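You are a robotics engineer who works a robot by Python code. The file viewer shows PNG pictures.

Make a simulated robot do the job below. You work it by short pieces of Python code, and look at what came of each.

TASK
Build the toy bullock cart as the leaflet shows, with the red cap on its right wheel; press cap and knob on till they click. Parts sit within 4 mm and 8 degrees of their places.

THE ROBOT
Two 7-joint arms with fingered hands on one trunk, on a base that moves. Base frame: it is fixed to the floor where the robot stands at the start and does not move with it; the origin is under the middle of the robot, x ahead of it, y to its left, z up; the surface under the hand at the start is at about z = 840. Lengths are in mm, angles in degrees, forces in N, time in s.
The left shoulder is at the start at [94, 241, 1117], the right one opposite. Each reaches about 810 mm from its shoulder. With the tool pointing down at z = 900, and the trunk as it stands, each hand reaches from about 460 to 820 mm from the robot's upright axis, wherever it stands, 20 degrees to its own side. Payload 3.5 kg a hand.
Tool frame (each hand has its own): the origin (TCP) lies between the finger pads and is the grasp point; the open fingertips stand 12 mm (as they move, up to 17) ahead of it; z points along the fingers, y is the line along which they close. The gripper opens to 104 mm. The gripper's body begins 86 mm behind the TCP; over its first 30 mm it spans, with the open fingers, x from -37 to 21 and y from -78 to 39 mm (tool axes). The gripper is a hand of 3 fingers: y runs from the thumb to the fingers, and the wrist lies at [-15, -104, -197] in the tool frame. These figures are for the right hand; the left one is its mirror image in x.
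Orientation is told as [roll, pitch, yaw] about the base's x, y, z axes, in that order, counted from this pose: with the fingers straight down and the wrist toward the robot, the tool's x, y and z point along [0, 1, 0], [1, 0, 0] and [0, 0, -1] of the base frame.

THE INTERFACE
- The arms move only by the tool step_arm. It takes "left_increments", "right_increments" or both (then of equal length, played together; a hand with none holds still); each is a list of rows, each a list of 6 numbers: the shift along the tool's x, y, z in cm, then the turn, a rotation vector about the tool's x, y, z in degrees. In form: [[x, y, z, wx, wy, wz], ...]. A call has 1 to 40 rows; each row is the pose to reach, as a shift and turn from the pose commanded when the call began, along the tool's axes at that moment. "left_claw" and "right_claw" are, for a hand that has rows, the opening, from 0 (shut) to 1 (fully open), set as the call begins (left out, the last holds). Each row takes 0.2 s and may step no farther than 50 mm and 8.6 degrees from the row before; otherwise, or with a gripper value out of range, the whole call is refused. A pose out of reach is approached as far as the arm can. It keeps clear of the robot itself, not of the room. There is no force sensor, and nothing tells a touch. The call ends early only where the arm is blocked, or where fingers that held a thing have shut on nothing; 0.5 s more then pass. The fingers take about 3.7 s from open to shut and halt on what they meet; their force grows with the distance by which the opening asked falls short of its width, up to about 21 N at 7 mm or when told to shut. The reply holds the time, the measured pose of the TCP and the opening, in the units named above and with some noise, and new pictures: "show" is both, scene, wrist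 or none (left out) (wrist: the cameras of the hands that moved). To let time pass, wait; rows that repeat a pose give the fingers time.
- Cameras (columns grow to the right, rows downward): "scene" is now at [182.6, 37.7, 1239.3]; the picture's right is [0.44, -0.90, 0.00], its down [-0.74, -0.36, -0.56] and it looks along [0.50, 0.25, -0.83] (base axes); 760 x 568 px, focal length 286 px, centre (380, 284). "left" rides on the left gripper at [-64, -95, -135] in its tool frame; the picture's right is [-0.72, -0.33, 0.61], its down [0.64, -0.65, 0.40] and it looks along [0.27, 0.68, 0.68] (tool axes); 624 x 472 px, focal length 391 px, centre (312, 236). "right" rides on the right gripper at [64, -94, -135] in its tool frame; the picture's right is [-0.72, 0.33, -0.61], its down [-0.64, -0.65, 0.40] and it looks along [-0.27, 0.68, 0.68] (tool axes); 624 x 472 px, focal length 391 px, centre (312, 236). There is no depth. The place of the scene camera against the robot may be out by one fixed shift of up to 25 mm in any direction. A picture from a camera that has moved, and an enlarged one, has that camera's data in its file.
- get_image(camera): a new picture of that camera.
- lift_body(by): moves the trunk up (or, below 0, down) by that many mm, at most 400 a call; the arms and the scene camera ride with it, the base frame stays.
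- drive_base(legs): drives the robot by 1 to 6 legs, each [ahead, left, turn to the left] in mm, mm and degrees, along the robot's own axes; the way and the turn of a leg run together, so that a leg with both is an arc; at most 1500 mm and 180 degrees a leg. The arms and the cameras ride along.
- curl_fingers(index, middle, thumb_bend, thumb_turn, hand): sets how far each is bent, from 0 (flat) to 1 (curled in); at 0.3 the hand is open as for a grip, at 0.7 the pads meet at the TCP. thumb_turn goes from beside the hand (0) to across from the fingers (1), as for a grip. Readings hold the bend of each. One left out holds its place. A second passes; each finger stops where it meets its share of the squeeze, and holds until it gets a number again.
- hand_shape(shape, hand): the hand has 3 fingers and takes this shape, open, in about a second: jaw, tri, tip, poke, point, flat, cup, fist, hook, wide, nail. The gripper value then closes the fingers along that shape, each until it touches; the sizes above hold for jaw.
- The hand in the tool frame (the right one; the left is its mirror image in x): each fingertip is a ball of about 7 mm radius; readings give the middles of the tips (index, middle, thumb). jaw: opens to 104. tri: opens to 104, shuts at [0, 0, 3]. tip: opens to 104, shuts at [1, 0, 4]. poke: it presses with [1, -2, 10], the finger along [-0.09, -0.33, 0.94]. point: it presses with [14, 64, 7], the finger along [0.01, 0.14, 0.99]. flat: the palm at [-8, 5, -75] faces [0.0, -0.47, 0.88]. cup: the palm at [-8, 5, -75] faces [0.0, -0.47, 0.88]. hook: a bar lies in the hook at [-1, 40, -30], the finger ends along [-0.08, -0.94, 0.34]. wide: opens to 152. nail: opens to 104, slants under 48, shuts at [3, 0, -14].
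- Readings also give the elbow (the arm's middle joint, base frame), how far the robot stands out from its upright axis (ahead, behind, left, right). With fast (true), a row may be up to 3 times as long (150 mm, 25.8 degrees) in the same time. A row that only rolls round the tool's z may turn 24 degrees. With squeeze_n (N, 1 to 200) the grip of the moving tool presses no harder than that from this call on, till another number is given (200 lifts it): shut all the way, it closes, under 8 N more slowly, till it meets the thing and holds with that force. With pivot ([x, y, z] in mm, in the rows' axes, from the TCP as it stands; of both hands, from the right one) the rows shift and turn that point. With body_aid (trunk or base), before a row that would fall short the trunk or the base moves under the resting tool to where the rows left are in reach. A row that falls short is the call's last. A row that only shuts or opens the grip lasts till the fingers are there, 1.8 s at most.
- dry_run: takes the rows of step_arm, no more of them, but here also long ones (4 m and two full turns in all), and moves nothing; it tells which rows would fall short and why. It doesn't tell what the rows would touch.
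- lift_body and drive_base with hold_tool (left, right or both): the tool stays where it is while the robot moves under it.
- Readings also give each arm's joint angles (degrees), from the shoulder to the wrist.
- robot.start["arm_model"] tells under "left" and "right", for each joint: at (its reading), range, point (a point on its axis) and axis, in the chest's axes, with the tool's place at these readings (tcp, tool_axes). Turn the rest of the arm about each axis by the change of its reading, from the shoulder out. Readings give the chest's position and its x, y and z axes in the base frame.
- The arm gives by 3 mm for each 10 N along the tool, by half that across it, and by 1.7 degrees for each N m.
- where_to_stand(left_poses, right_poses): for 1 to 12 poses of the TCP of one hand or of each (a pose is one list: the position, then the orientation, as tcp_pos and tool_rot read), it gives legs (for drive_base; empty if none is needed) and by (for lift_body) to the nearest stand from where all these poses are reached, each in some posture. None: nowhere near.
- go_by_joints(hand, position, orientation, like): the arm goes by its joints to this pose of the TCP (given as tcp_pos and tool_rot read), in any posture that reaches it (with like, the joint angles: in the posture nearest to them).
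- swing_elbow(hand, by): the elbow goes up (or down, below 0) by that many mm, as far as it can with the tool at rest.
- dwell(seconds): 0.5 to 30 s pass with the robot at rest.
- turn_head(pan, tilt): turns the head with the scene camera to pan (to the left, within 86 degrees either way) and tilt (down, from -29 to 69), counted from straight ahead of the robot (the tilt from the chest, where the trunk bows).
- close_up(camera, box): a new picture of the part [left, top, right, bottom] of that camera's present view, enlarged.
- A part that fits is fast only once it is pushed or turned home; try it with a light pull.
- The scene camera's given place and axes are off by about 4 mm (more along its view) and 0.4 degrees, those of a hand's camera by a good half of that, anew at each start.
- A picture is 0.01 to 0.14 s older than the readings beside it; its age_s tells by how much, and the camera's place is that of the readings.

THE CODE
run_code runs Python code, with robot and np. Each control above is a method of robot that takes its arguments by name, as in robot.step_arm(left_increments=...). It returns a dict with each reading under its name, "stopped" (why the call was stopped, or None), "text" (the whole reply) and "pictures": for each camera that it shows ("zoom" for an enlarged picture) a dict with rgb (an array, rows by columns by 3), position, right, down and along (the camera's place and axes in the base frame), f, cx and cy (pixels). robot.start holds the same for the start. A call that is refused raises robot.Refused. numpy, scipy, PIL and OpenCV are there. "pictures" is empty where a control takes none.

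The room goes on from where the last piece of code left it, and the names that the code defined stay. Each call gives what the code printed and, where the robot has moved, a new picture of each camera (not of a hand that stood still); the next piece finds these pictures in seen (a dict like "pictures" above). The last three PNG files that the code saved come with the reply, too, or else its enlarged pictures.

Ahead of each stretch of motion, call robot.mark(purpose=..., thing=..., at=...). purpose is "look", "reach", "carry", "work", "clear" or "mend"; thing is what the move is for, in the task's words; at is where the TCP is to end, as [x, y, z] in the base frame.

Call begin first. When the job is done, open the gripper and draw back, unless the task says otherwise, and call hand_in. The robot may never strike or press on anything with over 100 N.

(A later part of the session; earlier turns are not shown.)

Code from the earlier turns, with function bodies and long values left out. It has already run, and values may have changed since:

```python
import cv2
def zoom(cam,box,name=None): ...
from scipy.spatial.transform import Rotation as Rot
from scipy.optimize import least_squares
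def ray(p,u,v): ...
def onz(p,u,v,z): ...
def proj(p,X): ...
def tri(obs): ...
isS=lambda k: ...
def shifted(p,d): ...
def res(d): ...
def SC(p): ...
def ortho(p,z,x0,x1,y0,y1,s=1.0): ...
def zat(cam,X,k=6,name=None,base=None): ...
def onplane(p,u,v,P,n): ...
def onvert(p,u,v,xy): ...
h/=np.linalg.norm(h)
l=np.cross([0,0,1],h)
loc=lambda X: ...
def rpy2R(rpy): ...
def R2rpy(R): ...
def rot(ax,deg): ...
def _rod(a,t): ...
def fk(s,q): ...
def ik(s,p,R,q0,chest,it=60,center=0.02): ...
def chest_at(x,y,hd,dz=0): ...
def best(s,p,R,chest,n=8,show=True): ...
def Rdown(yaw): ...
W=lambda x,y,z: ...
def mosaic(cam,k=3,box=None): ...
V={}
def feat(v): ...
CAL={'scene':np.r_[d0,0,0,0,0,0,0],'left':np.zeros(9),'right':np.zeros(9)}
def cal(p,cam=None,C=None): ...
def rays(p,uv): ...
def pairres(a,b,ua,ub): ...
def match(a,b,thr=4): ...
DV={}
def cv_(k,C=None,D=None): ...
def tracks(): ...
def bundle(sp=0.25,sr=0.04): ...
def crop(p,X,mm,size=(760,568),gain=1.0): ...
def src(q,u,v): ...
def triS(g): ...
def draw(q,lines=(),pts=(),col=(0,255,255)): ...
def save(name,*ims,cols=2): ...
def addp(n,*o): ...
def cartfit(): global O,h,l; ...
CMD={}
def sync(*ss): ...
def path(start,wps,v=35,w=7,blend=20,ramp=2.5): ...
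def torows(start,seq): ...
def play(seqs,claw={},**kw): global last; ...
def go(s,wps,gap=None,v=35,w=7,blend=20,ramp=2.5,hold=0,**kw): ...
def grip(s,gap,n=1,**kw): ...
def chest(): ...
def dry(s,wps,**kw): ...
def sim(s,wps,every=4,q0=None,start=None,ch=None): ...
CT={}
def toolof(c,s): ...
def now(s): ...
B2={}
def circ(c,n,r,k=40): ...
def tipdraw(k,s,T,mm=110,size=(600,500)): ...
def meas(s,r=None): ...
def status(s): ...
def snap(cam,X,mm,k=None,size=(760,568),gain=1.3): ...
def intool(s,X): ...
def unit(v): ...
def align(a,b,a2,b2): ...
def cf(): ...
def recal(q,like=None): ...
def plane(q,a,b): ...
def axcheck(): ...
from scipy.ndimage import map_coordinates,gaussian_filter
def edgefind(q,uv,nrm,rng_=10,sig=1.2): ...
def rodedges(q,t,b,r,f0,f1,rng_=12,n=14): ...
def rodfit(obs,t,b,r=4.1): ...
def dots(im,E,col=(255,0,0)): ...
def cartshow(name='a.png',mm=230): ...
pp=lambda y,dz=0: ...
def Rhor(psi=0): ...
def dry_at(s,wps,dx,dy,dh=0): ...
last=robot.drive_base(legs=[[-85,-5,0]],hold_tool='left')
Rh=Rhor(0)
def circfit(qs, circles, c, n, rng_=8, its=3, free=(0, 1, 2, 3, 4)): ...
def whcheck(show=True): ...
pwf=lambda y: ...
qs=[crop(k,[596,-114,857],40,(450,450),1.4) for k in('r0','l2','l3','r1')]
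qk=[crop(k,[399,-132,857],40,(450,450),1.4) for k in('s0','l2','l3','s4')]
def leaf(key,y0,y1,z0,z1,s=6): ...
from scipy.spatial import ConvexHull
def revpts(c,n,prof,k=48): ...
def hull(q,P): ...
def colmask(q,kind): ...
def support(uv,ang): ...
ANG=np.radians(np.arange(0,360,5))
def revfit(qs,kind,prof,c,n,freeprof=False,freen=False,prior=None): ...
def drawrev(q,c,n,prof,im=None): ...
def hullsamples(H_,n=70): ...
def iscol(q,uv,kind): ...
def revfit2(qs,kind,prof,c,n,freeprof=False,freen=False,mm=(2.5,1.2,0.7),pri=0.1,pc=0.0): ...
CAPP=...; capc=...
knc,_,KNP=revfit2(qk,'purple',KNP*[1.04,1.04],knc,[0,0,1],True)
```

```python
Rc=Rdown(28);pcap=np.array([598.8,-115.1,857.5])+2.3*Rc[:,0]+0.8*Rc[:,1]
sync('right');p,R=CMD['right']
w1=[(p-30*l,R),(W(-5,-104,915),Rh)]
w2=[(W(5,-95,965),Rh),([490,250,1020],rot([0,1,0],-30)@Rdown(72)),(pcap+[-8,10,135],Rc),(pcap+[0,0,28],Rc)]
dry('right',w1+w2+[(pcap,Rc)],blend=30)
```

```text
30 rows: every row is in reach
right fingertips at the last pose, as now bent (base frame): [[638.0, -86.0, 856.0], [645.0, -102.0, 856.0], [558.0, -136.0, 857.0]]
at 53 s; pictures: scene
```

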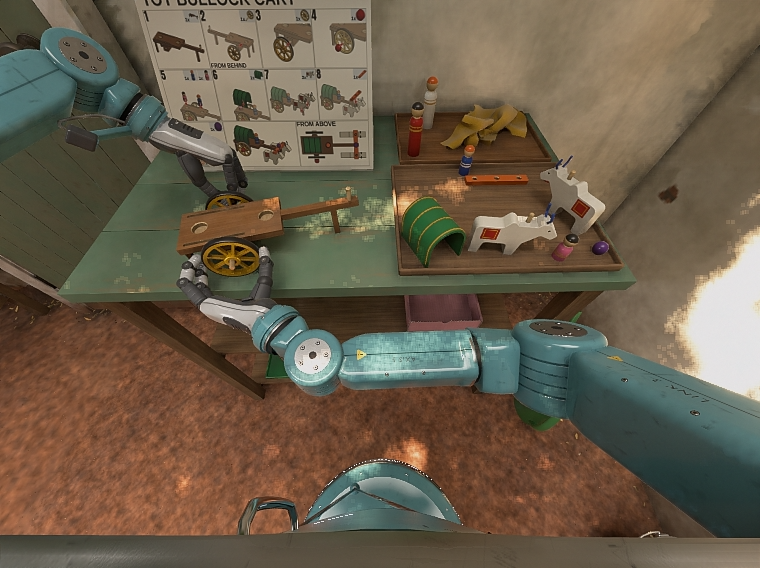

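```python
robot.mark(purpose='clear',thing='right wheel',at=[float(a) for a in p-30*l])
grip('right',96)
go('right',[(p-30*l,R)],v=20,ramp=1.5)
robot.mark(purpose='reach',thing='red cap',at=[float(a) for a in pcap])
go('right',w1[1:]+w2,gap=40,blend=30)
q1=snap('right',capc+[0,0,9],70,size=(600,600));save('a.png',drawrev(q1,capc,[0,0,1],CAPP))
```

```text
right [353.16 469.5  881.93] [-94.24  -0.44 104.91] read [354.7, 468.4, 882.1] err [-0.26  0.03  0.99] [ 0.22  0.16 -0.11] gap 94.5 
    q [54.6, -2.5, -91.0, 90.5, -51.0, -40.8, -0.6] elbow [183.4, 33.5, 894.5] tips [[5.9, 55.7, 3.6], [-10.1, 55.0, 4.2], [-0.1, -56.1, 3.3]]
right [327.06 460.95 881.72] [-94.41  -0.26 105.02] read [326.3, 459.3, 883.6] err [ 2.59 -0.63  0.78] [ 0.09 -0.05 -0.  ] gap 94.6 
    q [52.4, -0.9, -92.5, 96.1, -50.9, -44.4, -4.0] elbow [173.4, 29.4, 886.1] tips [[5.9, 55.7, 3.6], [-10.1, 55.0, 4.2], [-0.1, -56.1, 3.3]]
right [ 598.24 -113.1   887.08] [ 0.01 -0.24 27.84] read [598.5, -113.1, 888.2] err [-0.18 -0.41  1.58] [ 0.12 -0.21 -0.16] gap 40.2 
    q [79.8, 30.2, -32.0, 43.7, 60.9, -71.8, -31.5] elbow [239.1, -140.7, 1041.1] tips [[6.2, 26.9, 3.3], [-11.0, 27.4, 3.7], [1.0, -28.9, 3.5]]
at 61 s; pictures: scene, right, a.png
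```

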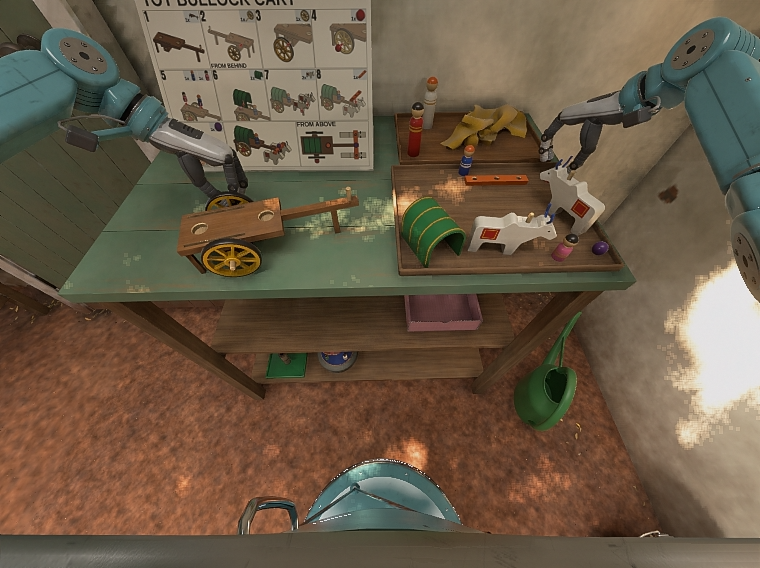

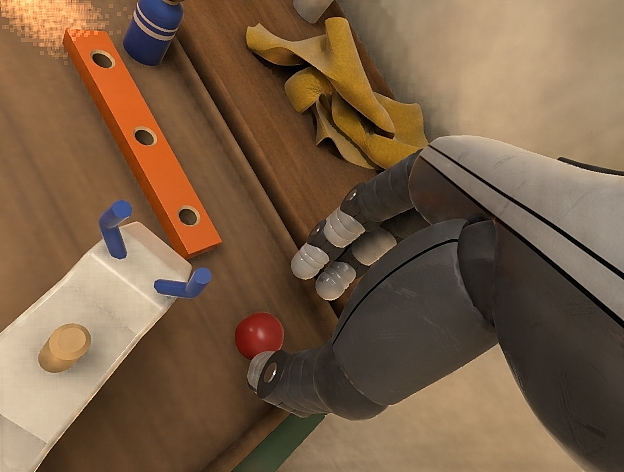

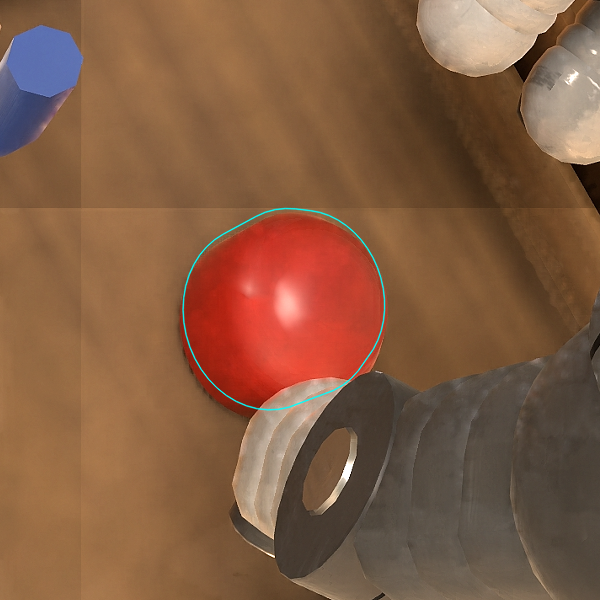

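```python
V['r3']=mosaic('right',3,[0,0,440,472])
for a in ['s1','s4','r0','r1','l2','l3','l0']: print(a,match(a,'r3'),end=';')
X=bundle()
qs=[crop(k,[597,-114,855],40,(450,450),1.4) for k in('r0','l2','l3','r1','r3')]
capc,_,CAPP=revfit2(qs,'red',[(0,10.5),(1,11.2),(8,11.2),(11,10.5),(14,8.6),(16.5,6),(18,3)],[598.5,-115,845],[0,0,1],True,pri=0.4);print(capc,CAPP)
save('a.png',*[drawrev(q,capc,[0,0,1],CAPP) for q in qs],cols=3)
```

```text
s1 5;s4 1;r0 27;r1 6;l2 1;l3 0;l0 4;tracks 2148 median 0.1747845112579714
scene [ -5.75   4.86 -11.76   1.85  -0.51   1.61   0.06  -0.31   0.08] +- [0.83 0.78 2.22 0.81 1.29 1.92 0.05 0.04 0.04]
left [ 0.    0.    0.   -1.09  1.59 -2.93  0.09  0.06 -0.19] +- [0.   0.   0.   0.29 0.37 0.35 0.05 0.04 0.04]
right [ 0.    0.    0.   -0.16  2.16  4.61  0.16 -0.07  0.06] +- [0.   0.   0.   0.36 0.47 0.36 0.06 0.05 0.04]
  l0 [-0.26 -0.18  0.25 -0.01 -0.   -0.  ] 478 0.24
  l1 [-0.05  0.39  0.03  0.06  0.    0.01] 691 0.23
  l2 [ 0.05 -0.25  0.02 -0.   -0.02 -0.04] 113 0.39
  l3 [-0.1   0.21 -0.15  0.    0.03  0.03] 81 0.33
  l4 [ 0.17 -0.09 -0.4   0.01  0.05  0.02] 80 0.36
  l5 [-0.1  -0.23  0.29 -0.06 -0.   -0.01] 52 0.68
  r0 [ 0.17  0.01  0.02  0.   -0.03 -0.01] 84 0.2
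  r1 [-0.25  0.38 -0.2   0.03  0.05  0.05] 325 0.35
  r2 [ 0.51 -0.46  0.2  -0.01 -0.06 -0.08] 106 0.46
  r3 [-0.13  0.23 -0.06  0.01  0.02  0.04] 40 0.36
  s0 [ 0.03  0.02 -0.04  0.01 -0.01 -0.01] 579 0.22
  s1 [ 0.03  0.06  0.09 -0.    0.01 -0.  ] 1545 0.12
  s2 [-0.03 -0.05 -0.12 -0.   -0.01  0.01] 402 0.09
  s3 [-0.03  0.    0.03 -0.   -0.    0.01] 58 0.13
  s4 [-0.01 -0.03  0.04  0.    0.   -0.  ] 962 0.12
rev res 0.198 [70, 63, 46, 63, 59]
[ 599.64 -115.82  844.66] [[ 0.   10.09]
 [ 0.93 11.23]
 [ 7.45 11.03]
 [10.24 10.45]
 [13.03  8.75]
 [15.36  6.85]
 [16.76  3.  ]]
at 61 s; pictures: a.png
```

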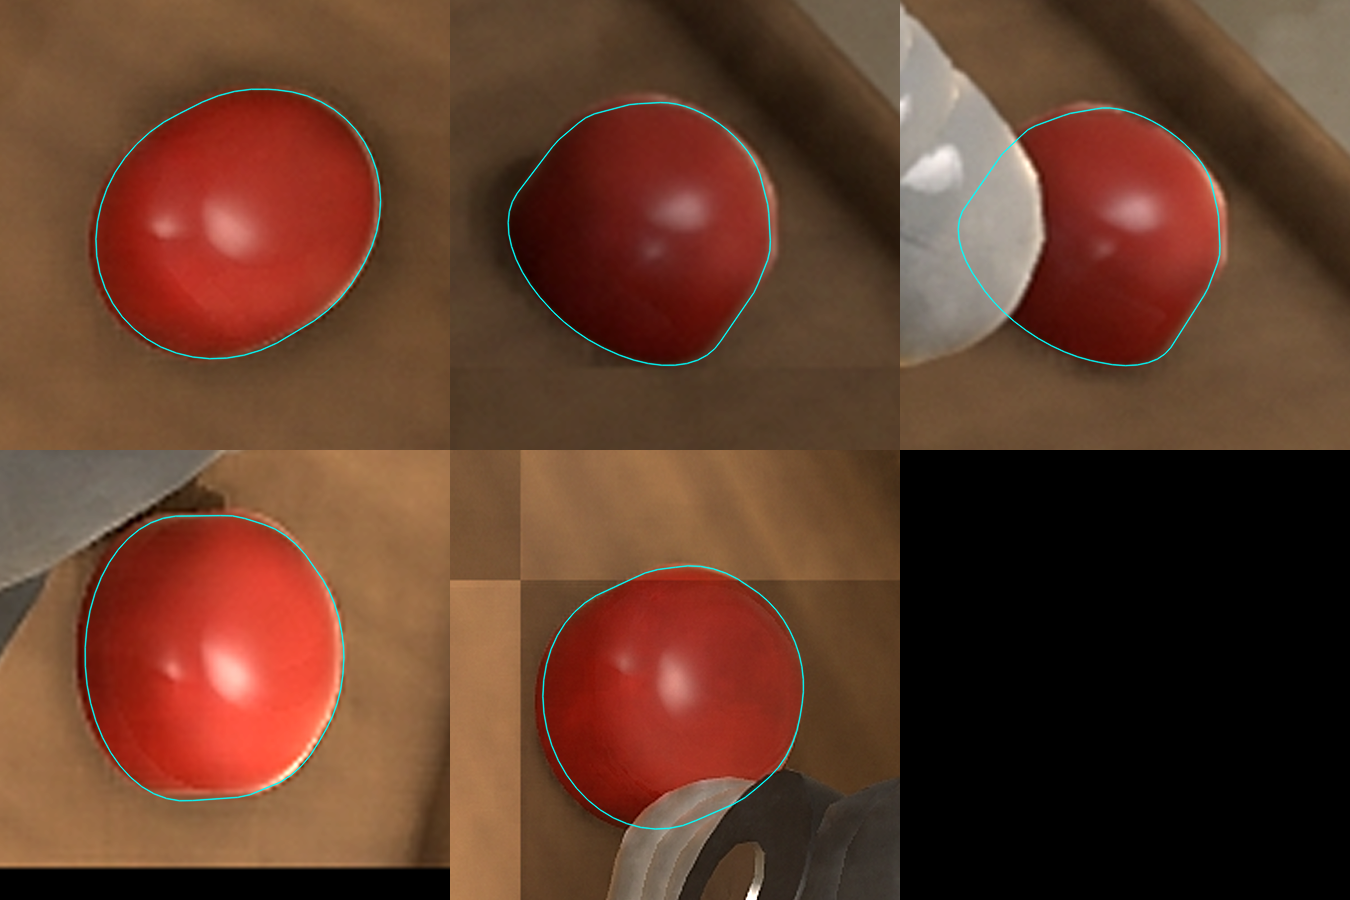

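```python
CAPP=np.array([(0,10.3),(0.9,11.2),(7.5,11.2),(10.3,10.7),(13,9.2),(15.4,7.0),(17.2,3.5)])
capc=np.array([599.2,-115.8,844.8]);pcap=np.r_[capc[:2],856.4]+2.3*Rc[:,0]+0.8*Rc[:,1]
def fine(s,p,R,tol=0.8,n=1):
    for i in range(n):
        e=now(s)[0]-p
        if np.linalg.norm(e)<tol:break
        sync(s);play({s:[(np.array(p,float),R)]})
sync('right');go('right',[(pcap+[0,0,0.5],Rc)],gap=34,v=12)
fine('right',pcap,Rc,1.0)
print(intool('right',capc))
```

```text
right [ 599.27 -113.92  858.93] [-0.01 -0.19 27.83] read [598.1, -113.8, 857.7] err [ 0.44 -0.53  2.03] [ 0.08 -0.18 -0.17] gap 34.6 
    q [77.9, 29.1, -31.5, 40.8, 61.0, -68.4, -34.1] elbow [236.2, -139.9, 1028.7] tips [[6.1, 23.7, 3.8], [-11.4, 24.1, 4.2], [-0.3, -24.3, 2.7]]
right [ 600.01 -112.28  858.97] [-0.16  0.07 28.35] read [600.4, -114.0, 857.6] err [1.18 1.11 2.57] [-0.17 -0.02  0.35] gap 34.6 
    q [78.6, 28.5, -31.8, 39.3, 61.0, -68.4, -35.1] elbow [239.4, -135.1, 1031.4] tips [[6.1, 23.7, 3.8], [-11.4, 24.1, 4.2], [-0.3, -24.3, 2.7]]
[-2.67 -2.36 14.18]
at 63 s; pictures: scene, right
```

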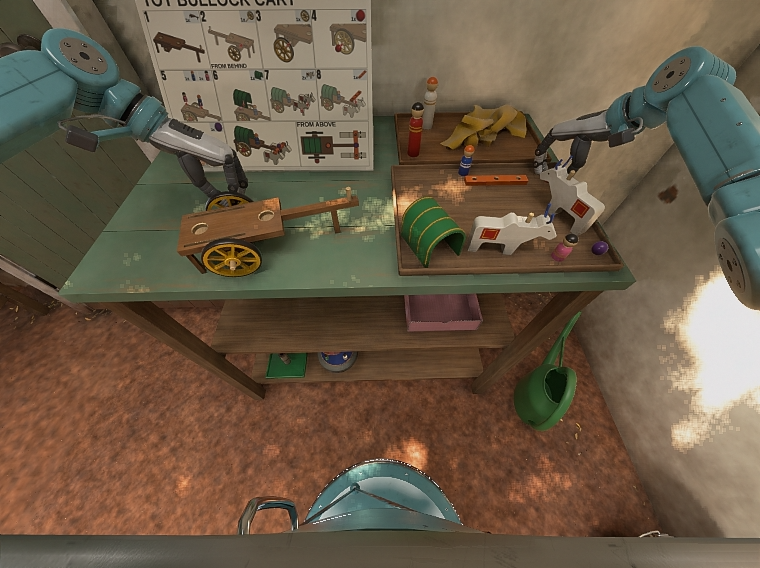

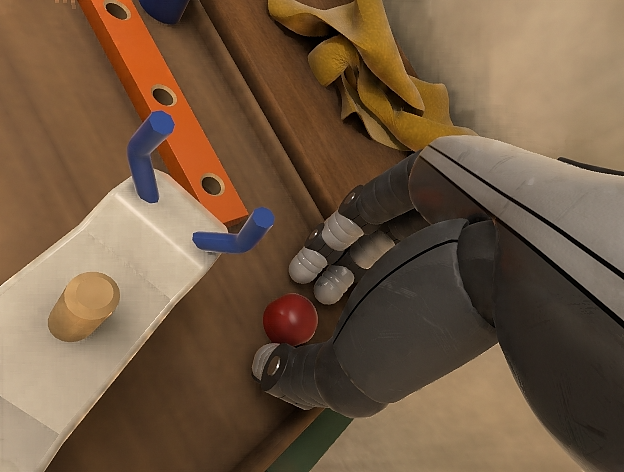

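```python
p,R=now('right')
q1=snap('right',p,80,size=(800,800));q2=snap('scene',p+[10,10,0],90,size=(800,800),gain=1.6)
tips=[p+R@t for t in np.array(last['right_fingertips'])];print(np.array(tips))
save('a.png',*[drawrev(q,capc,[0,0,1],CAPP,draw(q,[circ(t,t-q['position'],6.7) for t in tips],[np.r_[t[:2],845] for t in tips])) for q in(q1,q2)])
print([triS(B2[k])[0] for k in('yc1','yc2','foot','foot2')])
m=(X[:,2]<851)&(X[:,0]>370)&(X[:,0]<635)&(X[:,1]<205)&(X[:,1]>-140);print(m.sum(),np.percentile(X[m,2],[25,50,75]))
```

```text
[[ 617.97  -95.67  855.13]
 [ 626.63 -110.88  854.78]
 [ 578.76 -124.09  856.3 ]]
[array([603.17, -64.07, 855.23]), array([583.46, -64.57, 855.43]), array([ 448.01, -105.67,  845.59]), array([501.62, -79.69, 845.81])]
93 [843.42 845.31 846.66]
at 63 s; pictures: a.png
```

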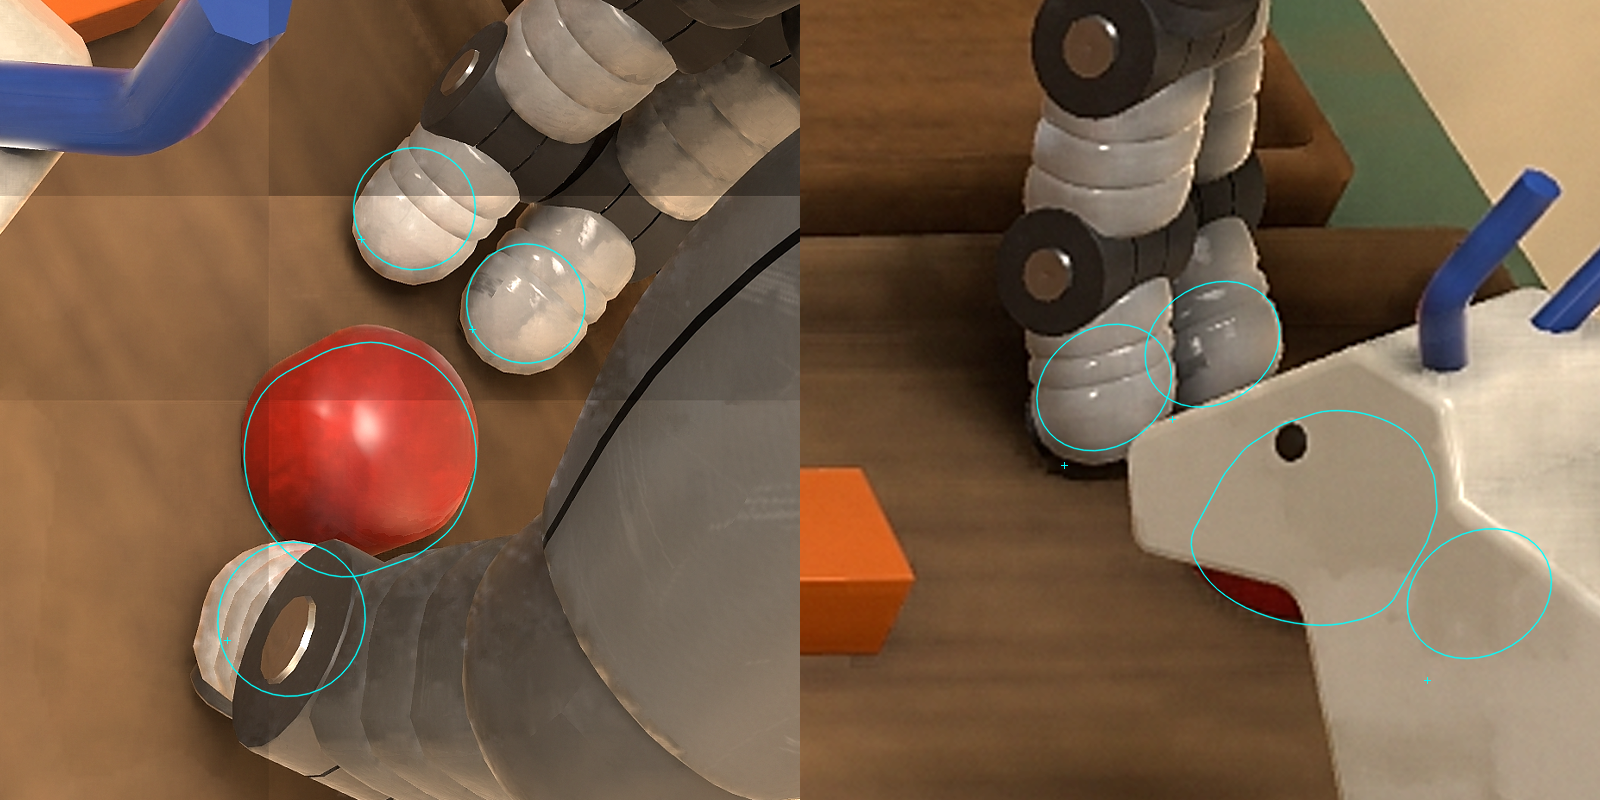

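```python
V['r4']=mosaic('right',3,[0,0,480,472])
for a in ['s1','r0','r1','r3','l0']: print(a,match(a,'r4'),end=';')
def bundle(sp=1.0,sr=0.2,quiet=False):
    global TR,TX,TE
    T=tracks();ks=sorted({x[0] for g in T for x in g});ti=np.array([i for i,g in enumerate(T) for x in g]);vi=np.array([ks.index(x[0]) for g in T for x in g]);uv=np.array([x[1:] for g in T for x in g])
    def un(x):
        C={'scene':x[:9],'left':np.r_[0,0,0,x[9:15]],'right':np.r_[0,0,0,x[15:21]]}
        return C,{k:x[21+6*i:27+6*i] for i,k in enumerate(ks)}
    sig=np.r_[[15]*3,3,3,4,[.4]*3,[2,2,3,.25,.25,.25]*2,np.concatenate([[.35]*3+[.05]*3 if k[0]=='s' else [sp]*3+[sr]*3 for k in ks])]
    wt=np.ones(len(ti))
    def core(x):
        C,D=un(x);o=np.zeros((len(ti),3));d=o.copy()
        for i,k in enumerate(ks):
            p=cv_(k,C,D);m=vi==i;o[m]=p['position'];d[m]=rays(p,uv[m])
        M=np.eye(3)-d[:,:,None]*d[:,None,:];A=np.zeros((len(T),3,3));b=np.zeros((len(T),3))
        np.add.at(A,ti,M);np.add.at(b,ti,np.einsum('nij,nj->ni',M,o));X=np.linalg.solve(A+1e-9*np.eye(3),b[:,:,None])[:,:,0]
        e=X[ti]-o;return np.einsum('nij,nj->ni',M,e)/np.linalg.norm(e,axis=1,keepdims=True)/0.0006,X
    def f(x): return np.r_[(core(x)[0]*wt[:,None]).ravel(),x/sig]
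    x=np.r_[CAL['scene'],CAL['left'][3:],CAL['right'][3:],np.concatenate([DV.get(k,np.zeros(6)) for k in ks])]
    for sc in (15,5,2,1,1):
        e=np.linalg.norm(core(x)[0],axis=1);em=np.zeros(len(T));np.maximum.at(em,ti,e);wt=1/(1+(em[ti]/sc)**2)
        s=least_squares(f,x,x_scale=sig,max_nfev=3);x=s.x
    sd=np.sqrt(np.diag(np.linalg.inv(s.jac.T@s.jac)));C,D=un(x);CAL.update(C);DV.update(D)
    e,X=core(x);e=np.linalg.norm(e,axis=1);em=np.zeros(len(T));np.maximum.at(em,ti,e);TR,TX,TE=T,X,em
    print('tracks',len(T),'median',np.median(e));Cs,Ds=un(sd)
    for k in C: print(k,C[k],'+-',Cs[k])
    for i,k in enumerate(ks): print(' ',k,D[k],(vi==i).sum(),np.median(e[vi==i]).round(2),Ds[k][:3])
    return X
X=bundle()
```

```text
s1 0;r0 10;r1 5;r3 141;l0 0;tracks 2278 median 0.2241934027462968
scene [ -6.03   4.75 -12.31   1.63  -0.47   1.84   0.09  -0.27   0.08] +- [1.11 1.06 2.2  1.   1.16 1.92 0.08 0.07 0.08]
left [ 0.    0.    0.   -0.63  1.21 -2.42  0.01  0.04 -0.18] +- [0.   0.   0.   0.62 0.7  0.88 0.09 0.1  0.1 ]
right [ 0.    0.    0.   -0.57  1.49  4.95  0.02 -0.06 -0.  ] +- [0.   0.   0.   0.84 0.89 0.93 0.12 0.12 0.11]
  l0 [-0.99 -0.13  0.22 -0.05 -0.06 -0.05] 478 0.29 [0.59 0.68 0.6 ]
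  l1 [-0.43  1.12 -0.1  -0.03 -0.04 -0.09] 691 0.3 [0.64 0.71 0.63]
  l2 [ 0.28 -0.64  0.16  0.11  0.05 -0.07] 113 0.44 [0.6  0.63 0.64]
  l3 [ 0.2   0.4   0.41  0.13  0.19 -0.01] 81 0.46 [0.57 0.65 0.64]
  l4 [ 0.22 -0.09 -0.24 -0.03  0.13 -0.02] 80 0.36 [0.73 0.67 0.69]
  l5 [-0.1  -0.46  0.21 -0.1  -0.02 -0.04] 52 0.85 [0.73 0.66 0.6 ]
  r0 [ 0.58  0.38 -0.31  0.07  0.   -0.03] 90 0.22 [0.72 0.8  0.74]
  r1 [-0.31  0.38 -0.27  0.05  0.03  0.03] 328 0.39 [0.67 0.67 0.63]
  r2 [ 0.17 -1.06  0.05  0.04 -0.13 -0.11] 106 0.63 [0.61 0.66 0.61]
  r3 [ 0.11  0.73 -0.    0.01 -0.07  0.13] 162 0.33 [0.57 0.57 0.6 ]
  r4 [ 0.28 -0.66 -0.07 -0.1   0.15  0.01] 137 0.38 [0.57 0.56 0.62]
  s0 [ 0.08  0.07 -0.04  0.   -0.01 -0.01] 579 0.29 [0.33 0.32 0.26]
  s1 [ 0.02  0.07  0.09 -0.    0.01 -0.01] 1545 0.16 [0.19 0.19 0.19]
  s2 [-0.04 -0.14 -0.13  0.01 -0.01  0.01] 402 0.12 [0.2  0.2  0.21]
  s3 [-0.07  0.01  0.06 -0.   -0.    0.01] 58 0.17 [0.25 0.25 0.24]
  s4 [ 0.04 -0.02  0.04  0.01  0.   -0.  ] 962 0.15 [0.23 0.23 0.24]
at 63 s; pictures: 574_zoom.png, 575_zoom.png, 576_zoom.png
```

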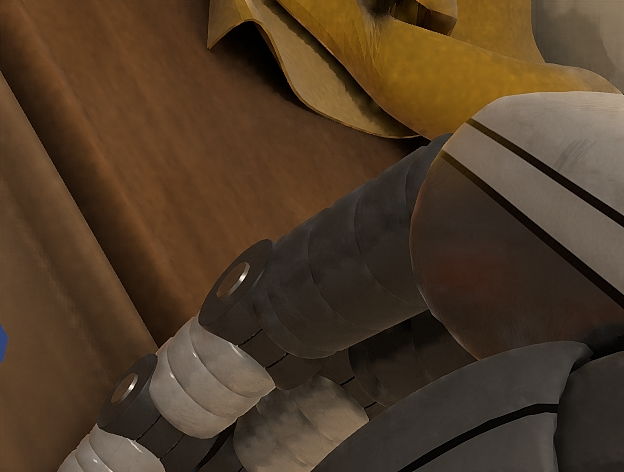

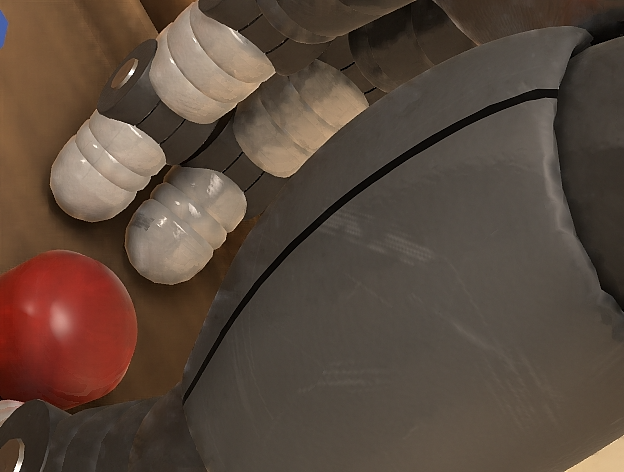

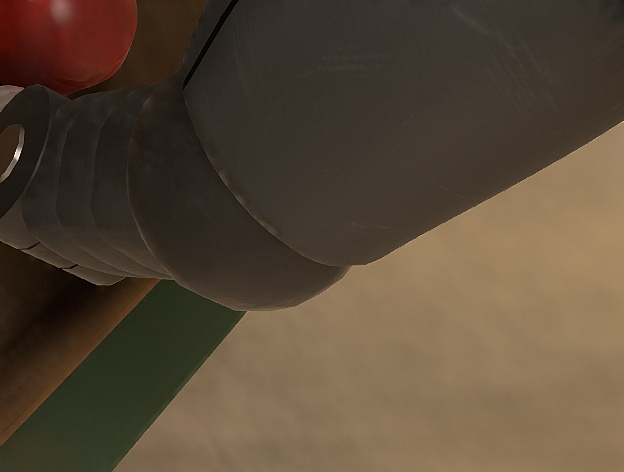

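```python
def dmove(s,d,n=1,**kw):
    p,R=CMD[s];return play({s:[(p+np.array(d)*(i+1)/n,R) for i in range(n)]},**kw)
dmove('right',[0,0,3])
q1b=snap('right',now('right')[0],80,size=(800,800));save('a.png',q1,q1b)
```

```text
right [ 601.04 -114.58  858.92] [-0.13  0.26 28.23] read [600.5, -114.0, 857.8] err [ 2.22 -1.19 -0.48] [-0.24  0.17  0.23] gap 34.6 
    q [78.7, 28.5, -31.8, 39.2, 60.9, -68.7, -35.1] elbow [239.4, -135.1, 1031.4] tips [[6.1, 23.7, 3.8], [-11.4, 24.1, 4.2], [-0.3, -24.3, 2.7]]
at 64 s; pictures: scene, a.png
```

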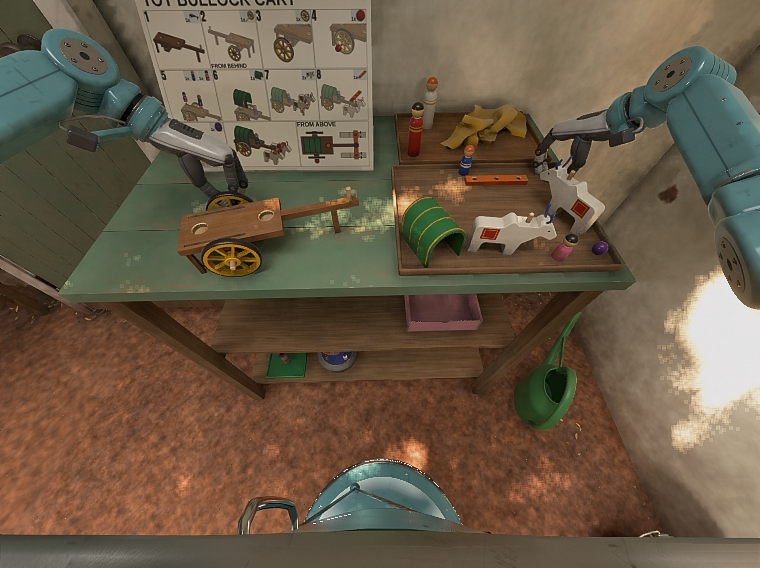

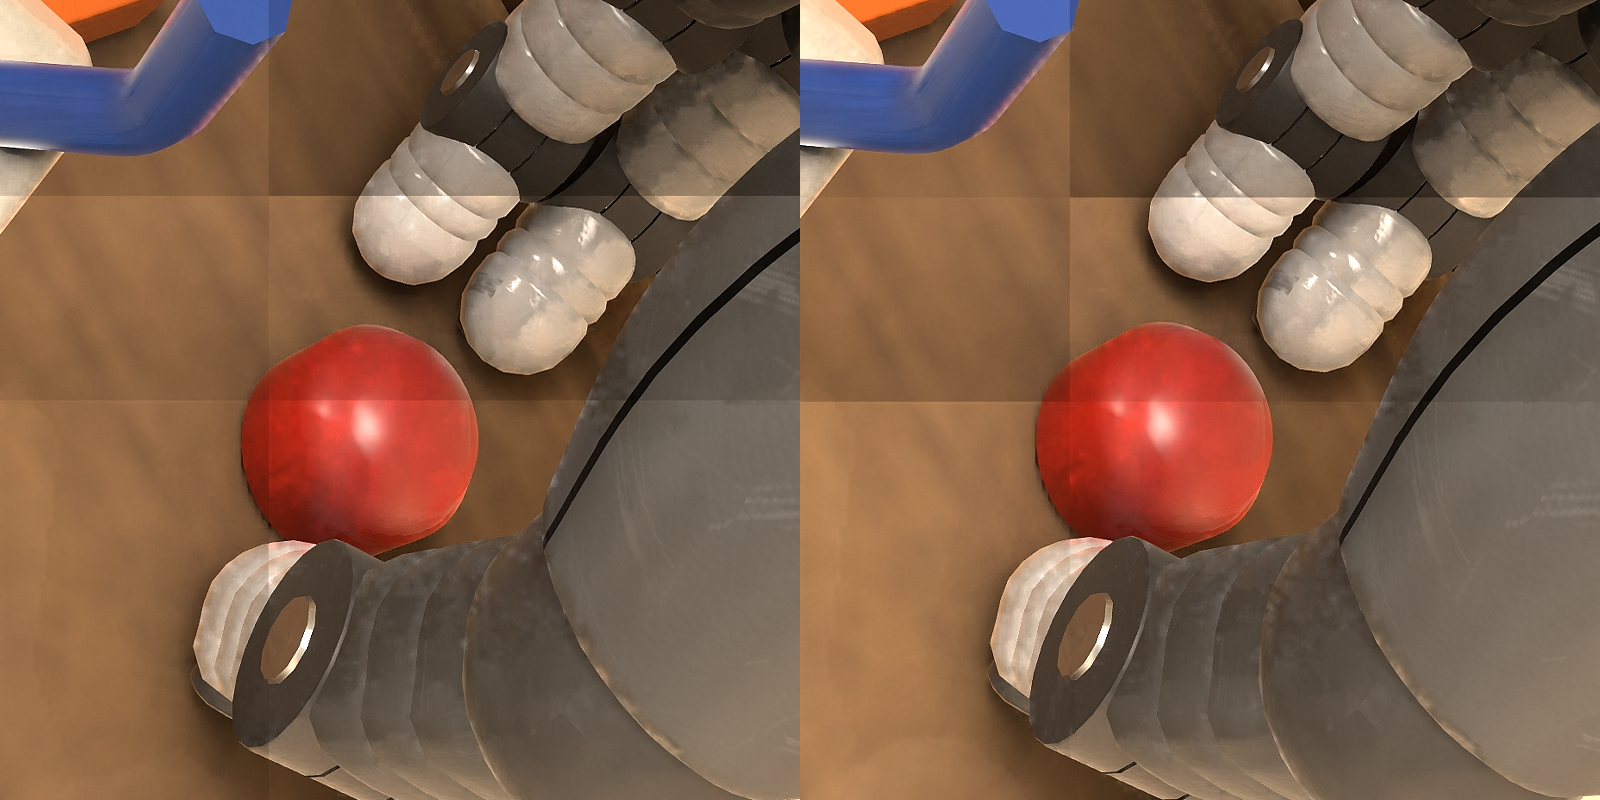

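```python
HIST={'left':[],'right':[]};DIFF={'left':[],'right':[]}
for s_,L_ in dict(right=[((570.43,156.52,888.27),(0,0,40),(570.1,154.0,888.7)),((572.97,155.02,858.1),(0,0,40),(572.9,153.4,857.1)),((316.45,462.6,886.39),(-90,0,105),(316.1,461.6,885.5)),((321.65,462.12,880.7),(-90,0,105),(321.1,460.4,881.9)),((338.36,466.41,882.18),(-91,0,105),(338.7,463.5,882.9)),((351.08,469.96,881.68),(-91,0,105),(351.8,469.4,879.8)),((353.42,469.47,880.94),(-94,0,105),(354.1,469.4,882.2)),((353.16,469.5,881.93),(-94,0,105),(354.7,468.4,882.1)),((327.06,460.95,881.72),(-94,0,105),(326.3,459.3,883.6)),((598.24,-113.1,887.08),(0,0,28),(598.5,-113.1,888.2)),((599.27,-113.92,858.93),(0,0,28),(598.1,-113.8,857.7)),((600.01,-112.28,858.97),(0,0,28),(600.4,-114,857.6)),((601.04,-114.58,858.92),(0,0,28),(600.5,-114,857.8))],
 left=[((520.7,106.71,1020.62),(-68,0,-22),(519.3,105.9,1019.5)),((519.91,47.72,938.75),(-68,0,-22),(517.5,48.2,939)),((509.49,17.21,915.83),(-68,0,-22),(507.9,17.7,914.5)),((522.73,87.87,990.39),(-68,0,-22),(522.5,87,990.3)),((539.53,520.45,900.67),(31,0,-79),(539.7,520.3,900.1)),((523.19,515.94,885.72),(35,0,-80),(522.5,515.4,886.8)),((509.72,513.21,885.01),(36,0,-81),(507.6,512,885.5)),((488.3,505.45,885.02),(36,0,-81),(486.8,503.9,884.8)),((575.48,538.49,950.28),(-10,0,-75),(575.3,537.7,949.4)),((576.18,535.19,887.21),(-10,0,-75),(572.8,535.2,887.1)),((529.72,527.26,884.17),(-10,0,-75),(528.1,527.1,883.4)),((479.99,510.17,885.17),(-10,0,-75),(479.8,510.8,885.6)),((478.91,510.02,884.73),(-10,0,-75),(479.5,510.2,884.9))]).items():
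    d=np.array([rpy2R(r_).T@(np.array(b)-a) for a,r_,b in L_]);print(s_,d.mean(0),d.std(0))
    CT[s_]=(CT[s_][0]-d.mean(0),CT[s_][1])
def note(s):
    # log this free-air pose and re-base the commanded chain on all readings since the last base move
    pc,Rc_=CMD[s];c=now(s);r=(np.array(last[s+'_tcp_pos']),rpy2R(last[s+'_tool_rot']))
    DIFF[s].append(np.r_[c[1].T@(r[0]-c[0]),Rot.from_matrix(c[1].T@r[1]).as_rotvec(degrees=True)])
    HIST[s]+=[[pc,Rc_,*c],[pc,Rc_,*r]];H_=HIST[s][-24:]
    def f(x):
        G=Rot.from_rotvec(np.radians(x[3:])).as_matrix();o=[]
        for a,Ra,b,Rb in H_: o+=list((G@(a-pc)+pc+x[:3]-b)/(0.7+np.linalg.norm(a-pc)/800))+list(Rot.from_matrix(G@Ra@Rb.T).as_rotvec(degrees=True)/0.18)
        return np.array(o)
    x=least_squares(f,np.zeros(6),loss='soft_l1').x;G=Rot.from_rotvec(np.radians(x[3:])).as_matrix()
    for e in HIST[s]: e[0]=G@(e[0]-pc)+pc+x[:3];e[1]=G@e[1]
    CMD[s]=(pc+x[:3],G@Rc_);print('   rebased by',x)
def gof(s,wps,**kw):
    ok=go(s,wps,**kw)
    if ok: note(s)
    else: HIST[s]=[]
    return ok
def snapT(s,X,mm,T=None,k=None,size=(760,568),gain=1.3):
    # hand-camera picture whose pose comes from the averaged tool pose
    q=snap(s,X,mm*1.04,k,size,gain);v=V[q['key']];p,R=T or CMD[s];v['position']=p+R@CT[s][0];v['right'],v['down'],v['along']=(R@CT[s][1]).T
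    return crop(q['key'],X,mm,size,gain)
def tl_(s,X): p,R=CMD[s];return R.T@(np.array(X)-p)
def tw(s,x): p,R=CMD[s];return p+R@np.array(x,float)
CMD['right']=(np.array([599.7,-114.1,857.4]),rpy2R([-0.1,0.05,28.1]))
grip('right',0,squeeze_n=14)
q1=snapT('right',tw('right',[-2.5,0,4]),70,size=(700,700));save('a.png',drawrev(q1,tw('right',[-2.5,0,12.5]),[0,0,1],CAPP))
```

```text
right [-0.44 -1.04  0.2 ] [1.16 0.79 0.93]
left [-0.5  -0.25  0.16] [1.11 1.01 0.96]
right [ 600.19 -115.44  858.85] [-0.18  0.4  28.21] read [600.3, -114.0, 857.9] err [ 0.49 -1.34  1.45] [-0.23  0.27  0.11] gap 13.9 
    q [78.8, 28.5, -31.9, 39.2, 60.8, -68.7, -35.0] elbow [240.5, -134.4, 1030.1] tips [[6.3, 12.7, 4.0], [-10.7, 12.0, 3.8], [0.2, -15.9, 2.9]]
at 65 s; pictures: scene, right, a.png
```

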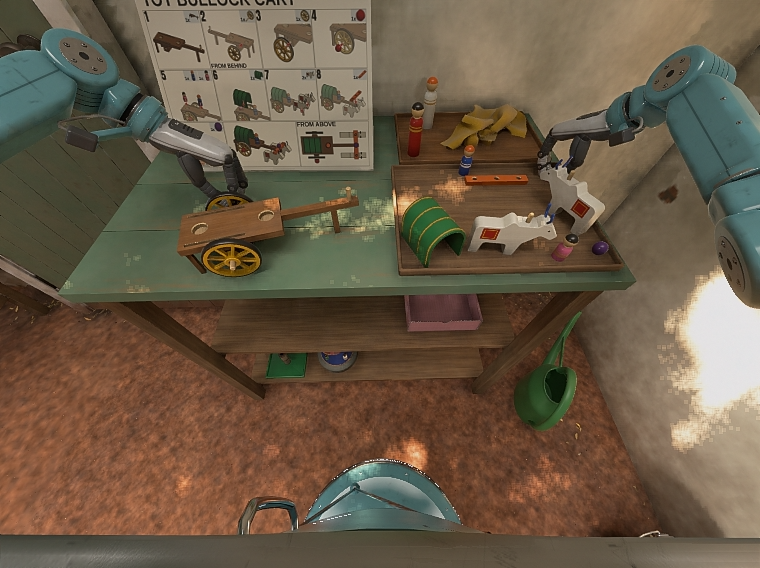

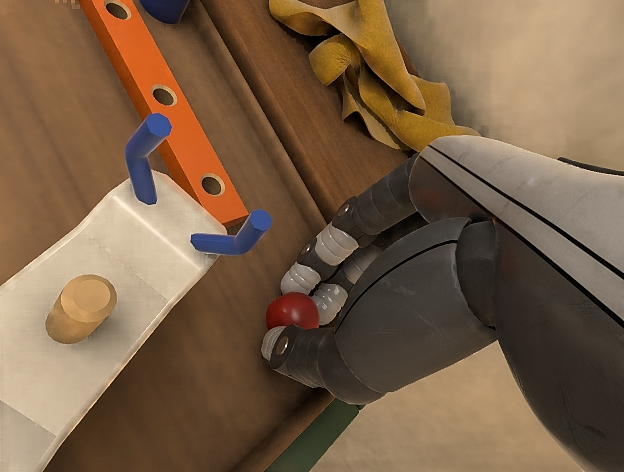

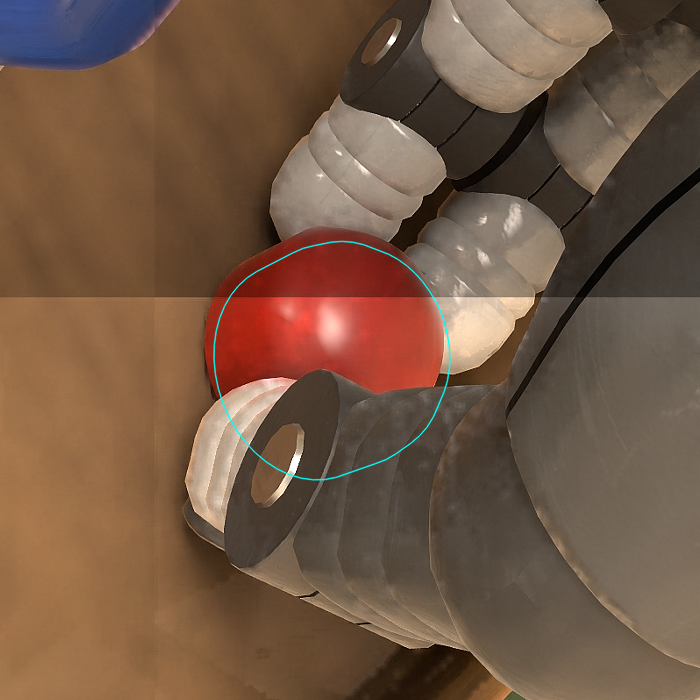

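```python
capref=q1
robot.mark(purpose='carry',thing='red cap',at=[float(a) for a in W(-7,-78,881)])
p,R=CMD['right'];cb_t=np.array([-1.3,0.6,12.5])
pre=W(-6.8,-88,881.3)-Rh@cb_t
wps=[(p+[0,0,135],R),([490,250,1020],rot([0,1,0],-30)@Rdown(72)),(W(3,-105,960),Rh),(pre,Rh)]
dry('right',wps)
gof('right',wps,blend=30,ramp=3.5)
q1=snap('scene',W(-7,-88,881),75,size=(800,800),gain=1.4);q2=snapT('right',W(-7,-90,881),75,size=(800,800),gain=1.5)
L=[circ(W(-6.8,-76.7,881.2),l,4)]
save('a.png',*[drawrev(q,tw('right',cb_t),-l,CAPP,draw(q,L)) for q in(q1,q2)])
```

```text
29 rows: every row is in reach
right fingertips at the last pose, as now bent (base frame): [[312.0, 473.0, 875.0], [313.0, 472.0, 892.0], [319.0, 445.0, 881.0]]
right [310.14 459.65 879.1 ] [-89.34  -0.2  105.48] read [309.4, 459.1, 881.2] err [-3.33  0.41 -0.9 ] [0.02 0.69 0.26] gap 13.7 
    q [53.5, -0.9, -93.9, 100.4, -42.3, -48.4, -7.8] elbow [178.5, 30.2, 889.7] tips [[6.3, 12.7, 4.0], [-10.8, 11.1, 3.7], [0.5, -16.3, 2.9]]
   rebased by [-3.7   0.13  0.15  0.03  0.66  0.27]
at 72 s; pictures: scene, right, a.png
```

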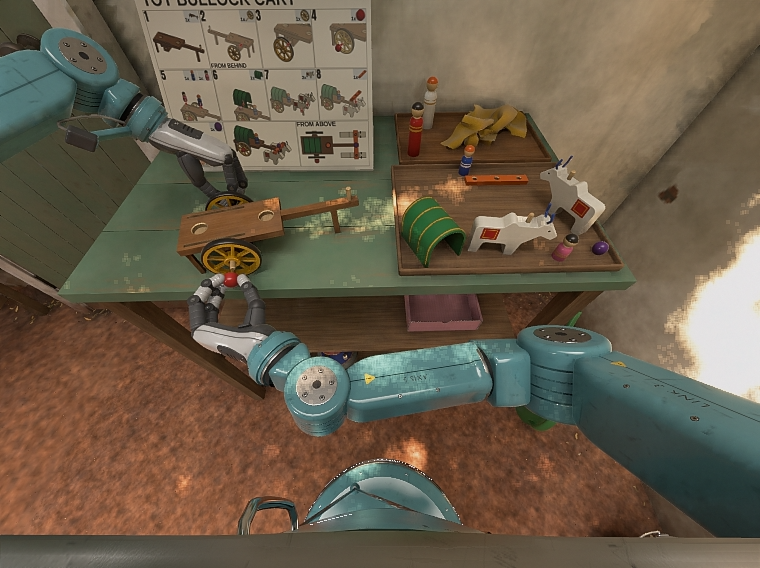

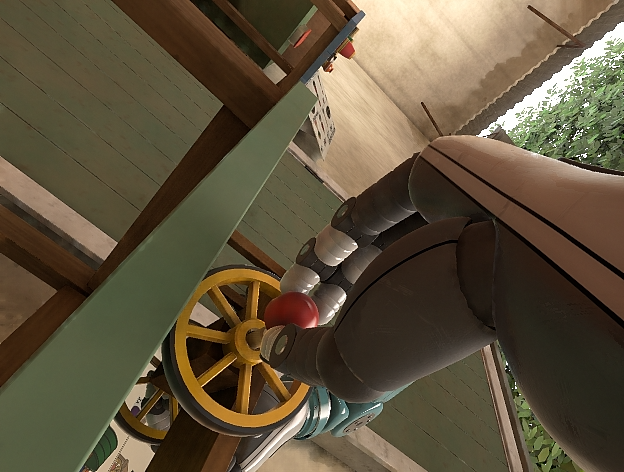

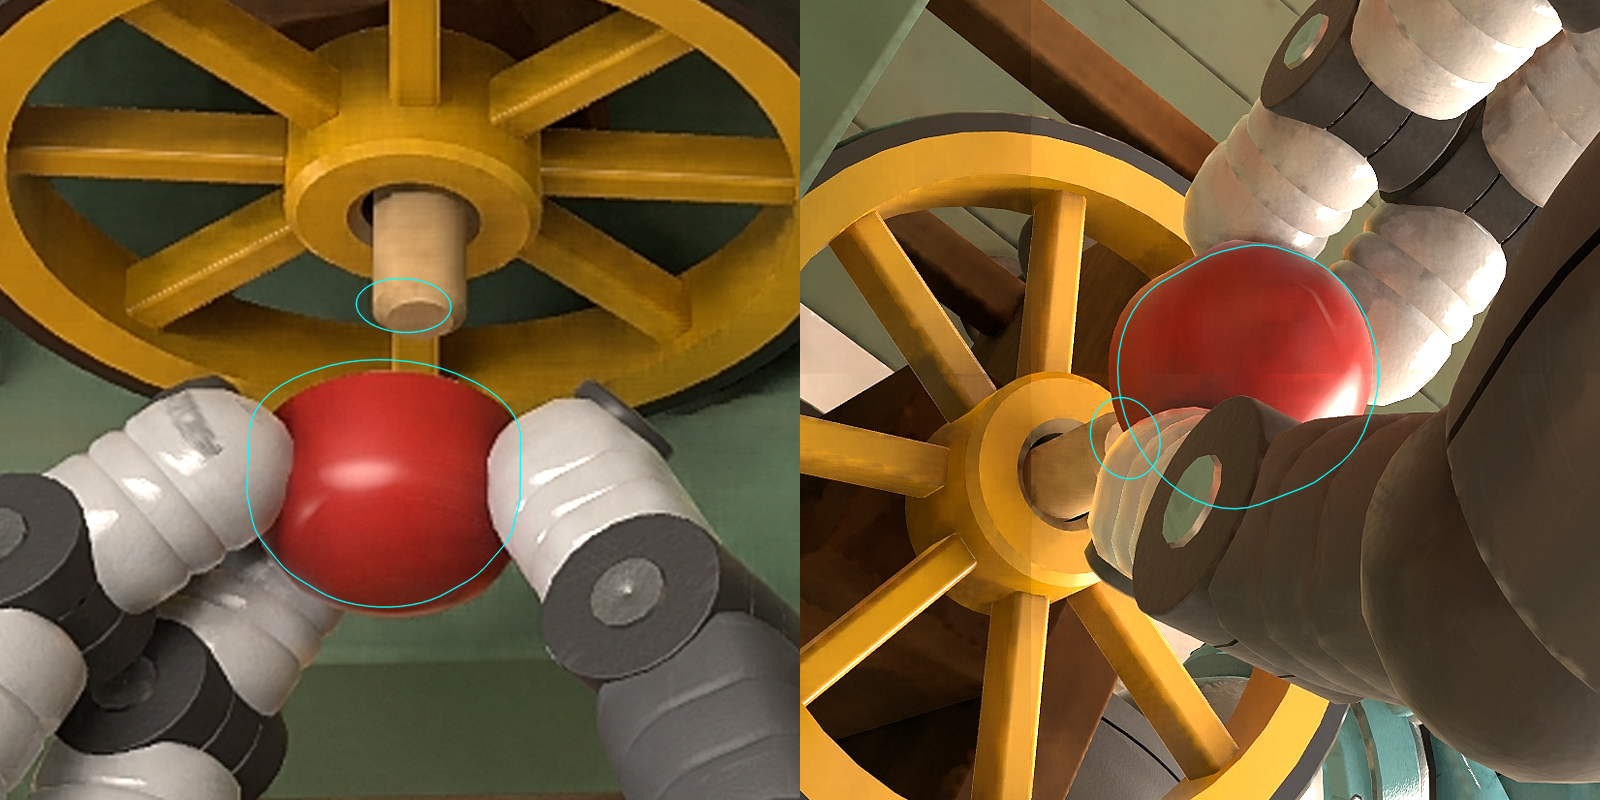

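```python
def meet(qa,a,qb,b):
    # shift camera b so that both rays meet; returns the point
    o1,d1=ray(qa,*a);o2,d2=ray(qb,*b);n=unit(np.cross(d1,d2));s=n*((o1-o2)@n);qb['position']=qb['position']+s;print('shift',s);return tri([(qa,*a),(qb,*b)])[0]
hubc=meet(q1,(414,214),q2,(263,475));print('hub',loc(hubc))
tipc=onz(q1,420,311,hubc[2]);print('tip',loc(tipc))
c,n,_=revfit2([q1,q2],'red',CAPP,tw('right',cb_t),-l,freen=False);print(loc(c),tl_('right',c))
c2,n2,_=revfit2([q1,q2],'red',CAPP,c,-l,freen=True,mm=(1.2,0.7));print(loc(c2),np.degrees([n2@h,n2[2]]))
L=[circ(hubc,l,5.8),circ(tipc,l,4)]
save('a.png',*[dots(drawrev(q,c2,n2,CAPP,draw(q,L)),[q['E']],(0,255,0)) for q in(q1,q2)])
```

```text
shift [-0.28  0.31 -0.02]
hub [ -6.04 -65.48 881.3 ]
tip [ -5.26 -77.86 881.3 ]
rev res 0.122 [44, 35]
[ -7.57 -92.17 880.27] [-0.26  0.21 11.87]
rev res 0.094 [44, 35]
[ -7.78 -92.25 880.24] [1.97 0.38]
at 72 s; pictures: a.png
```

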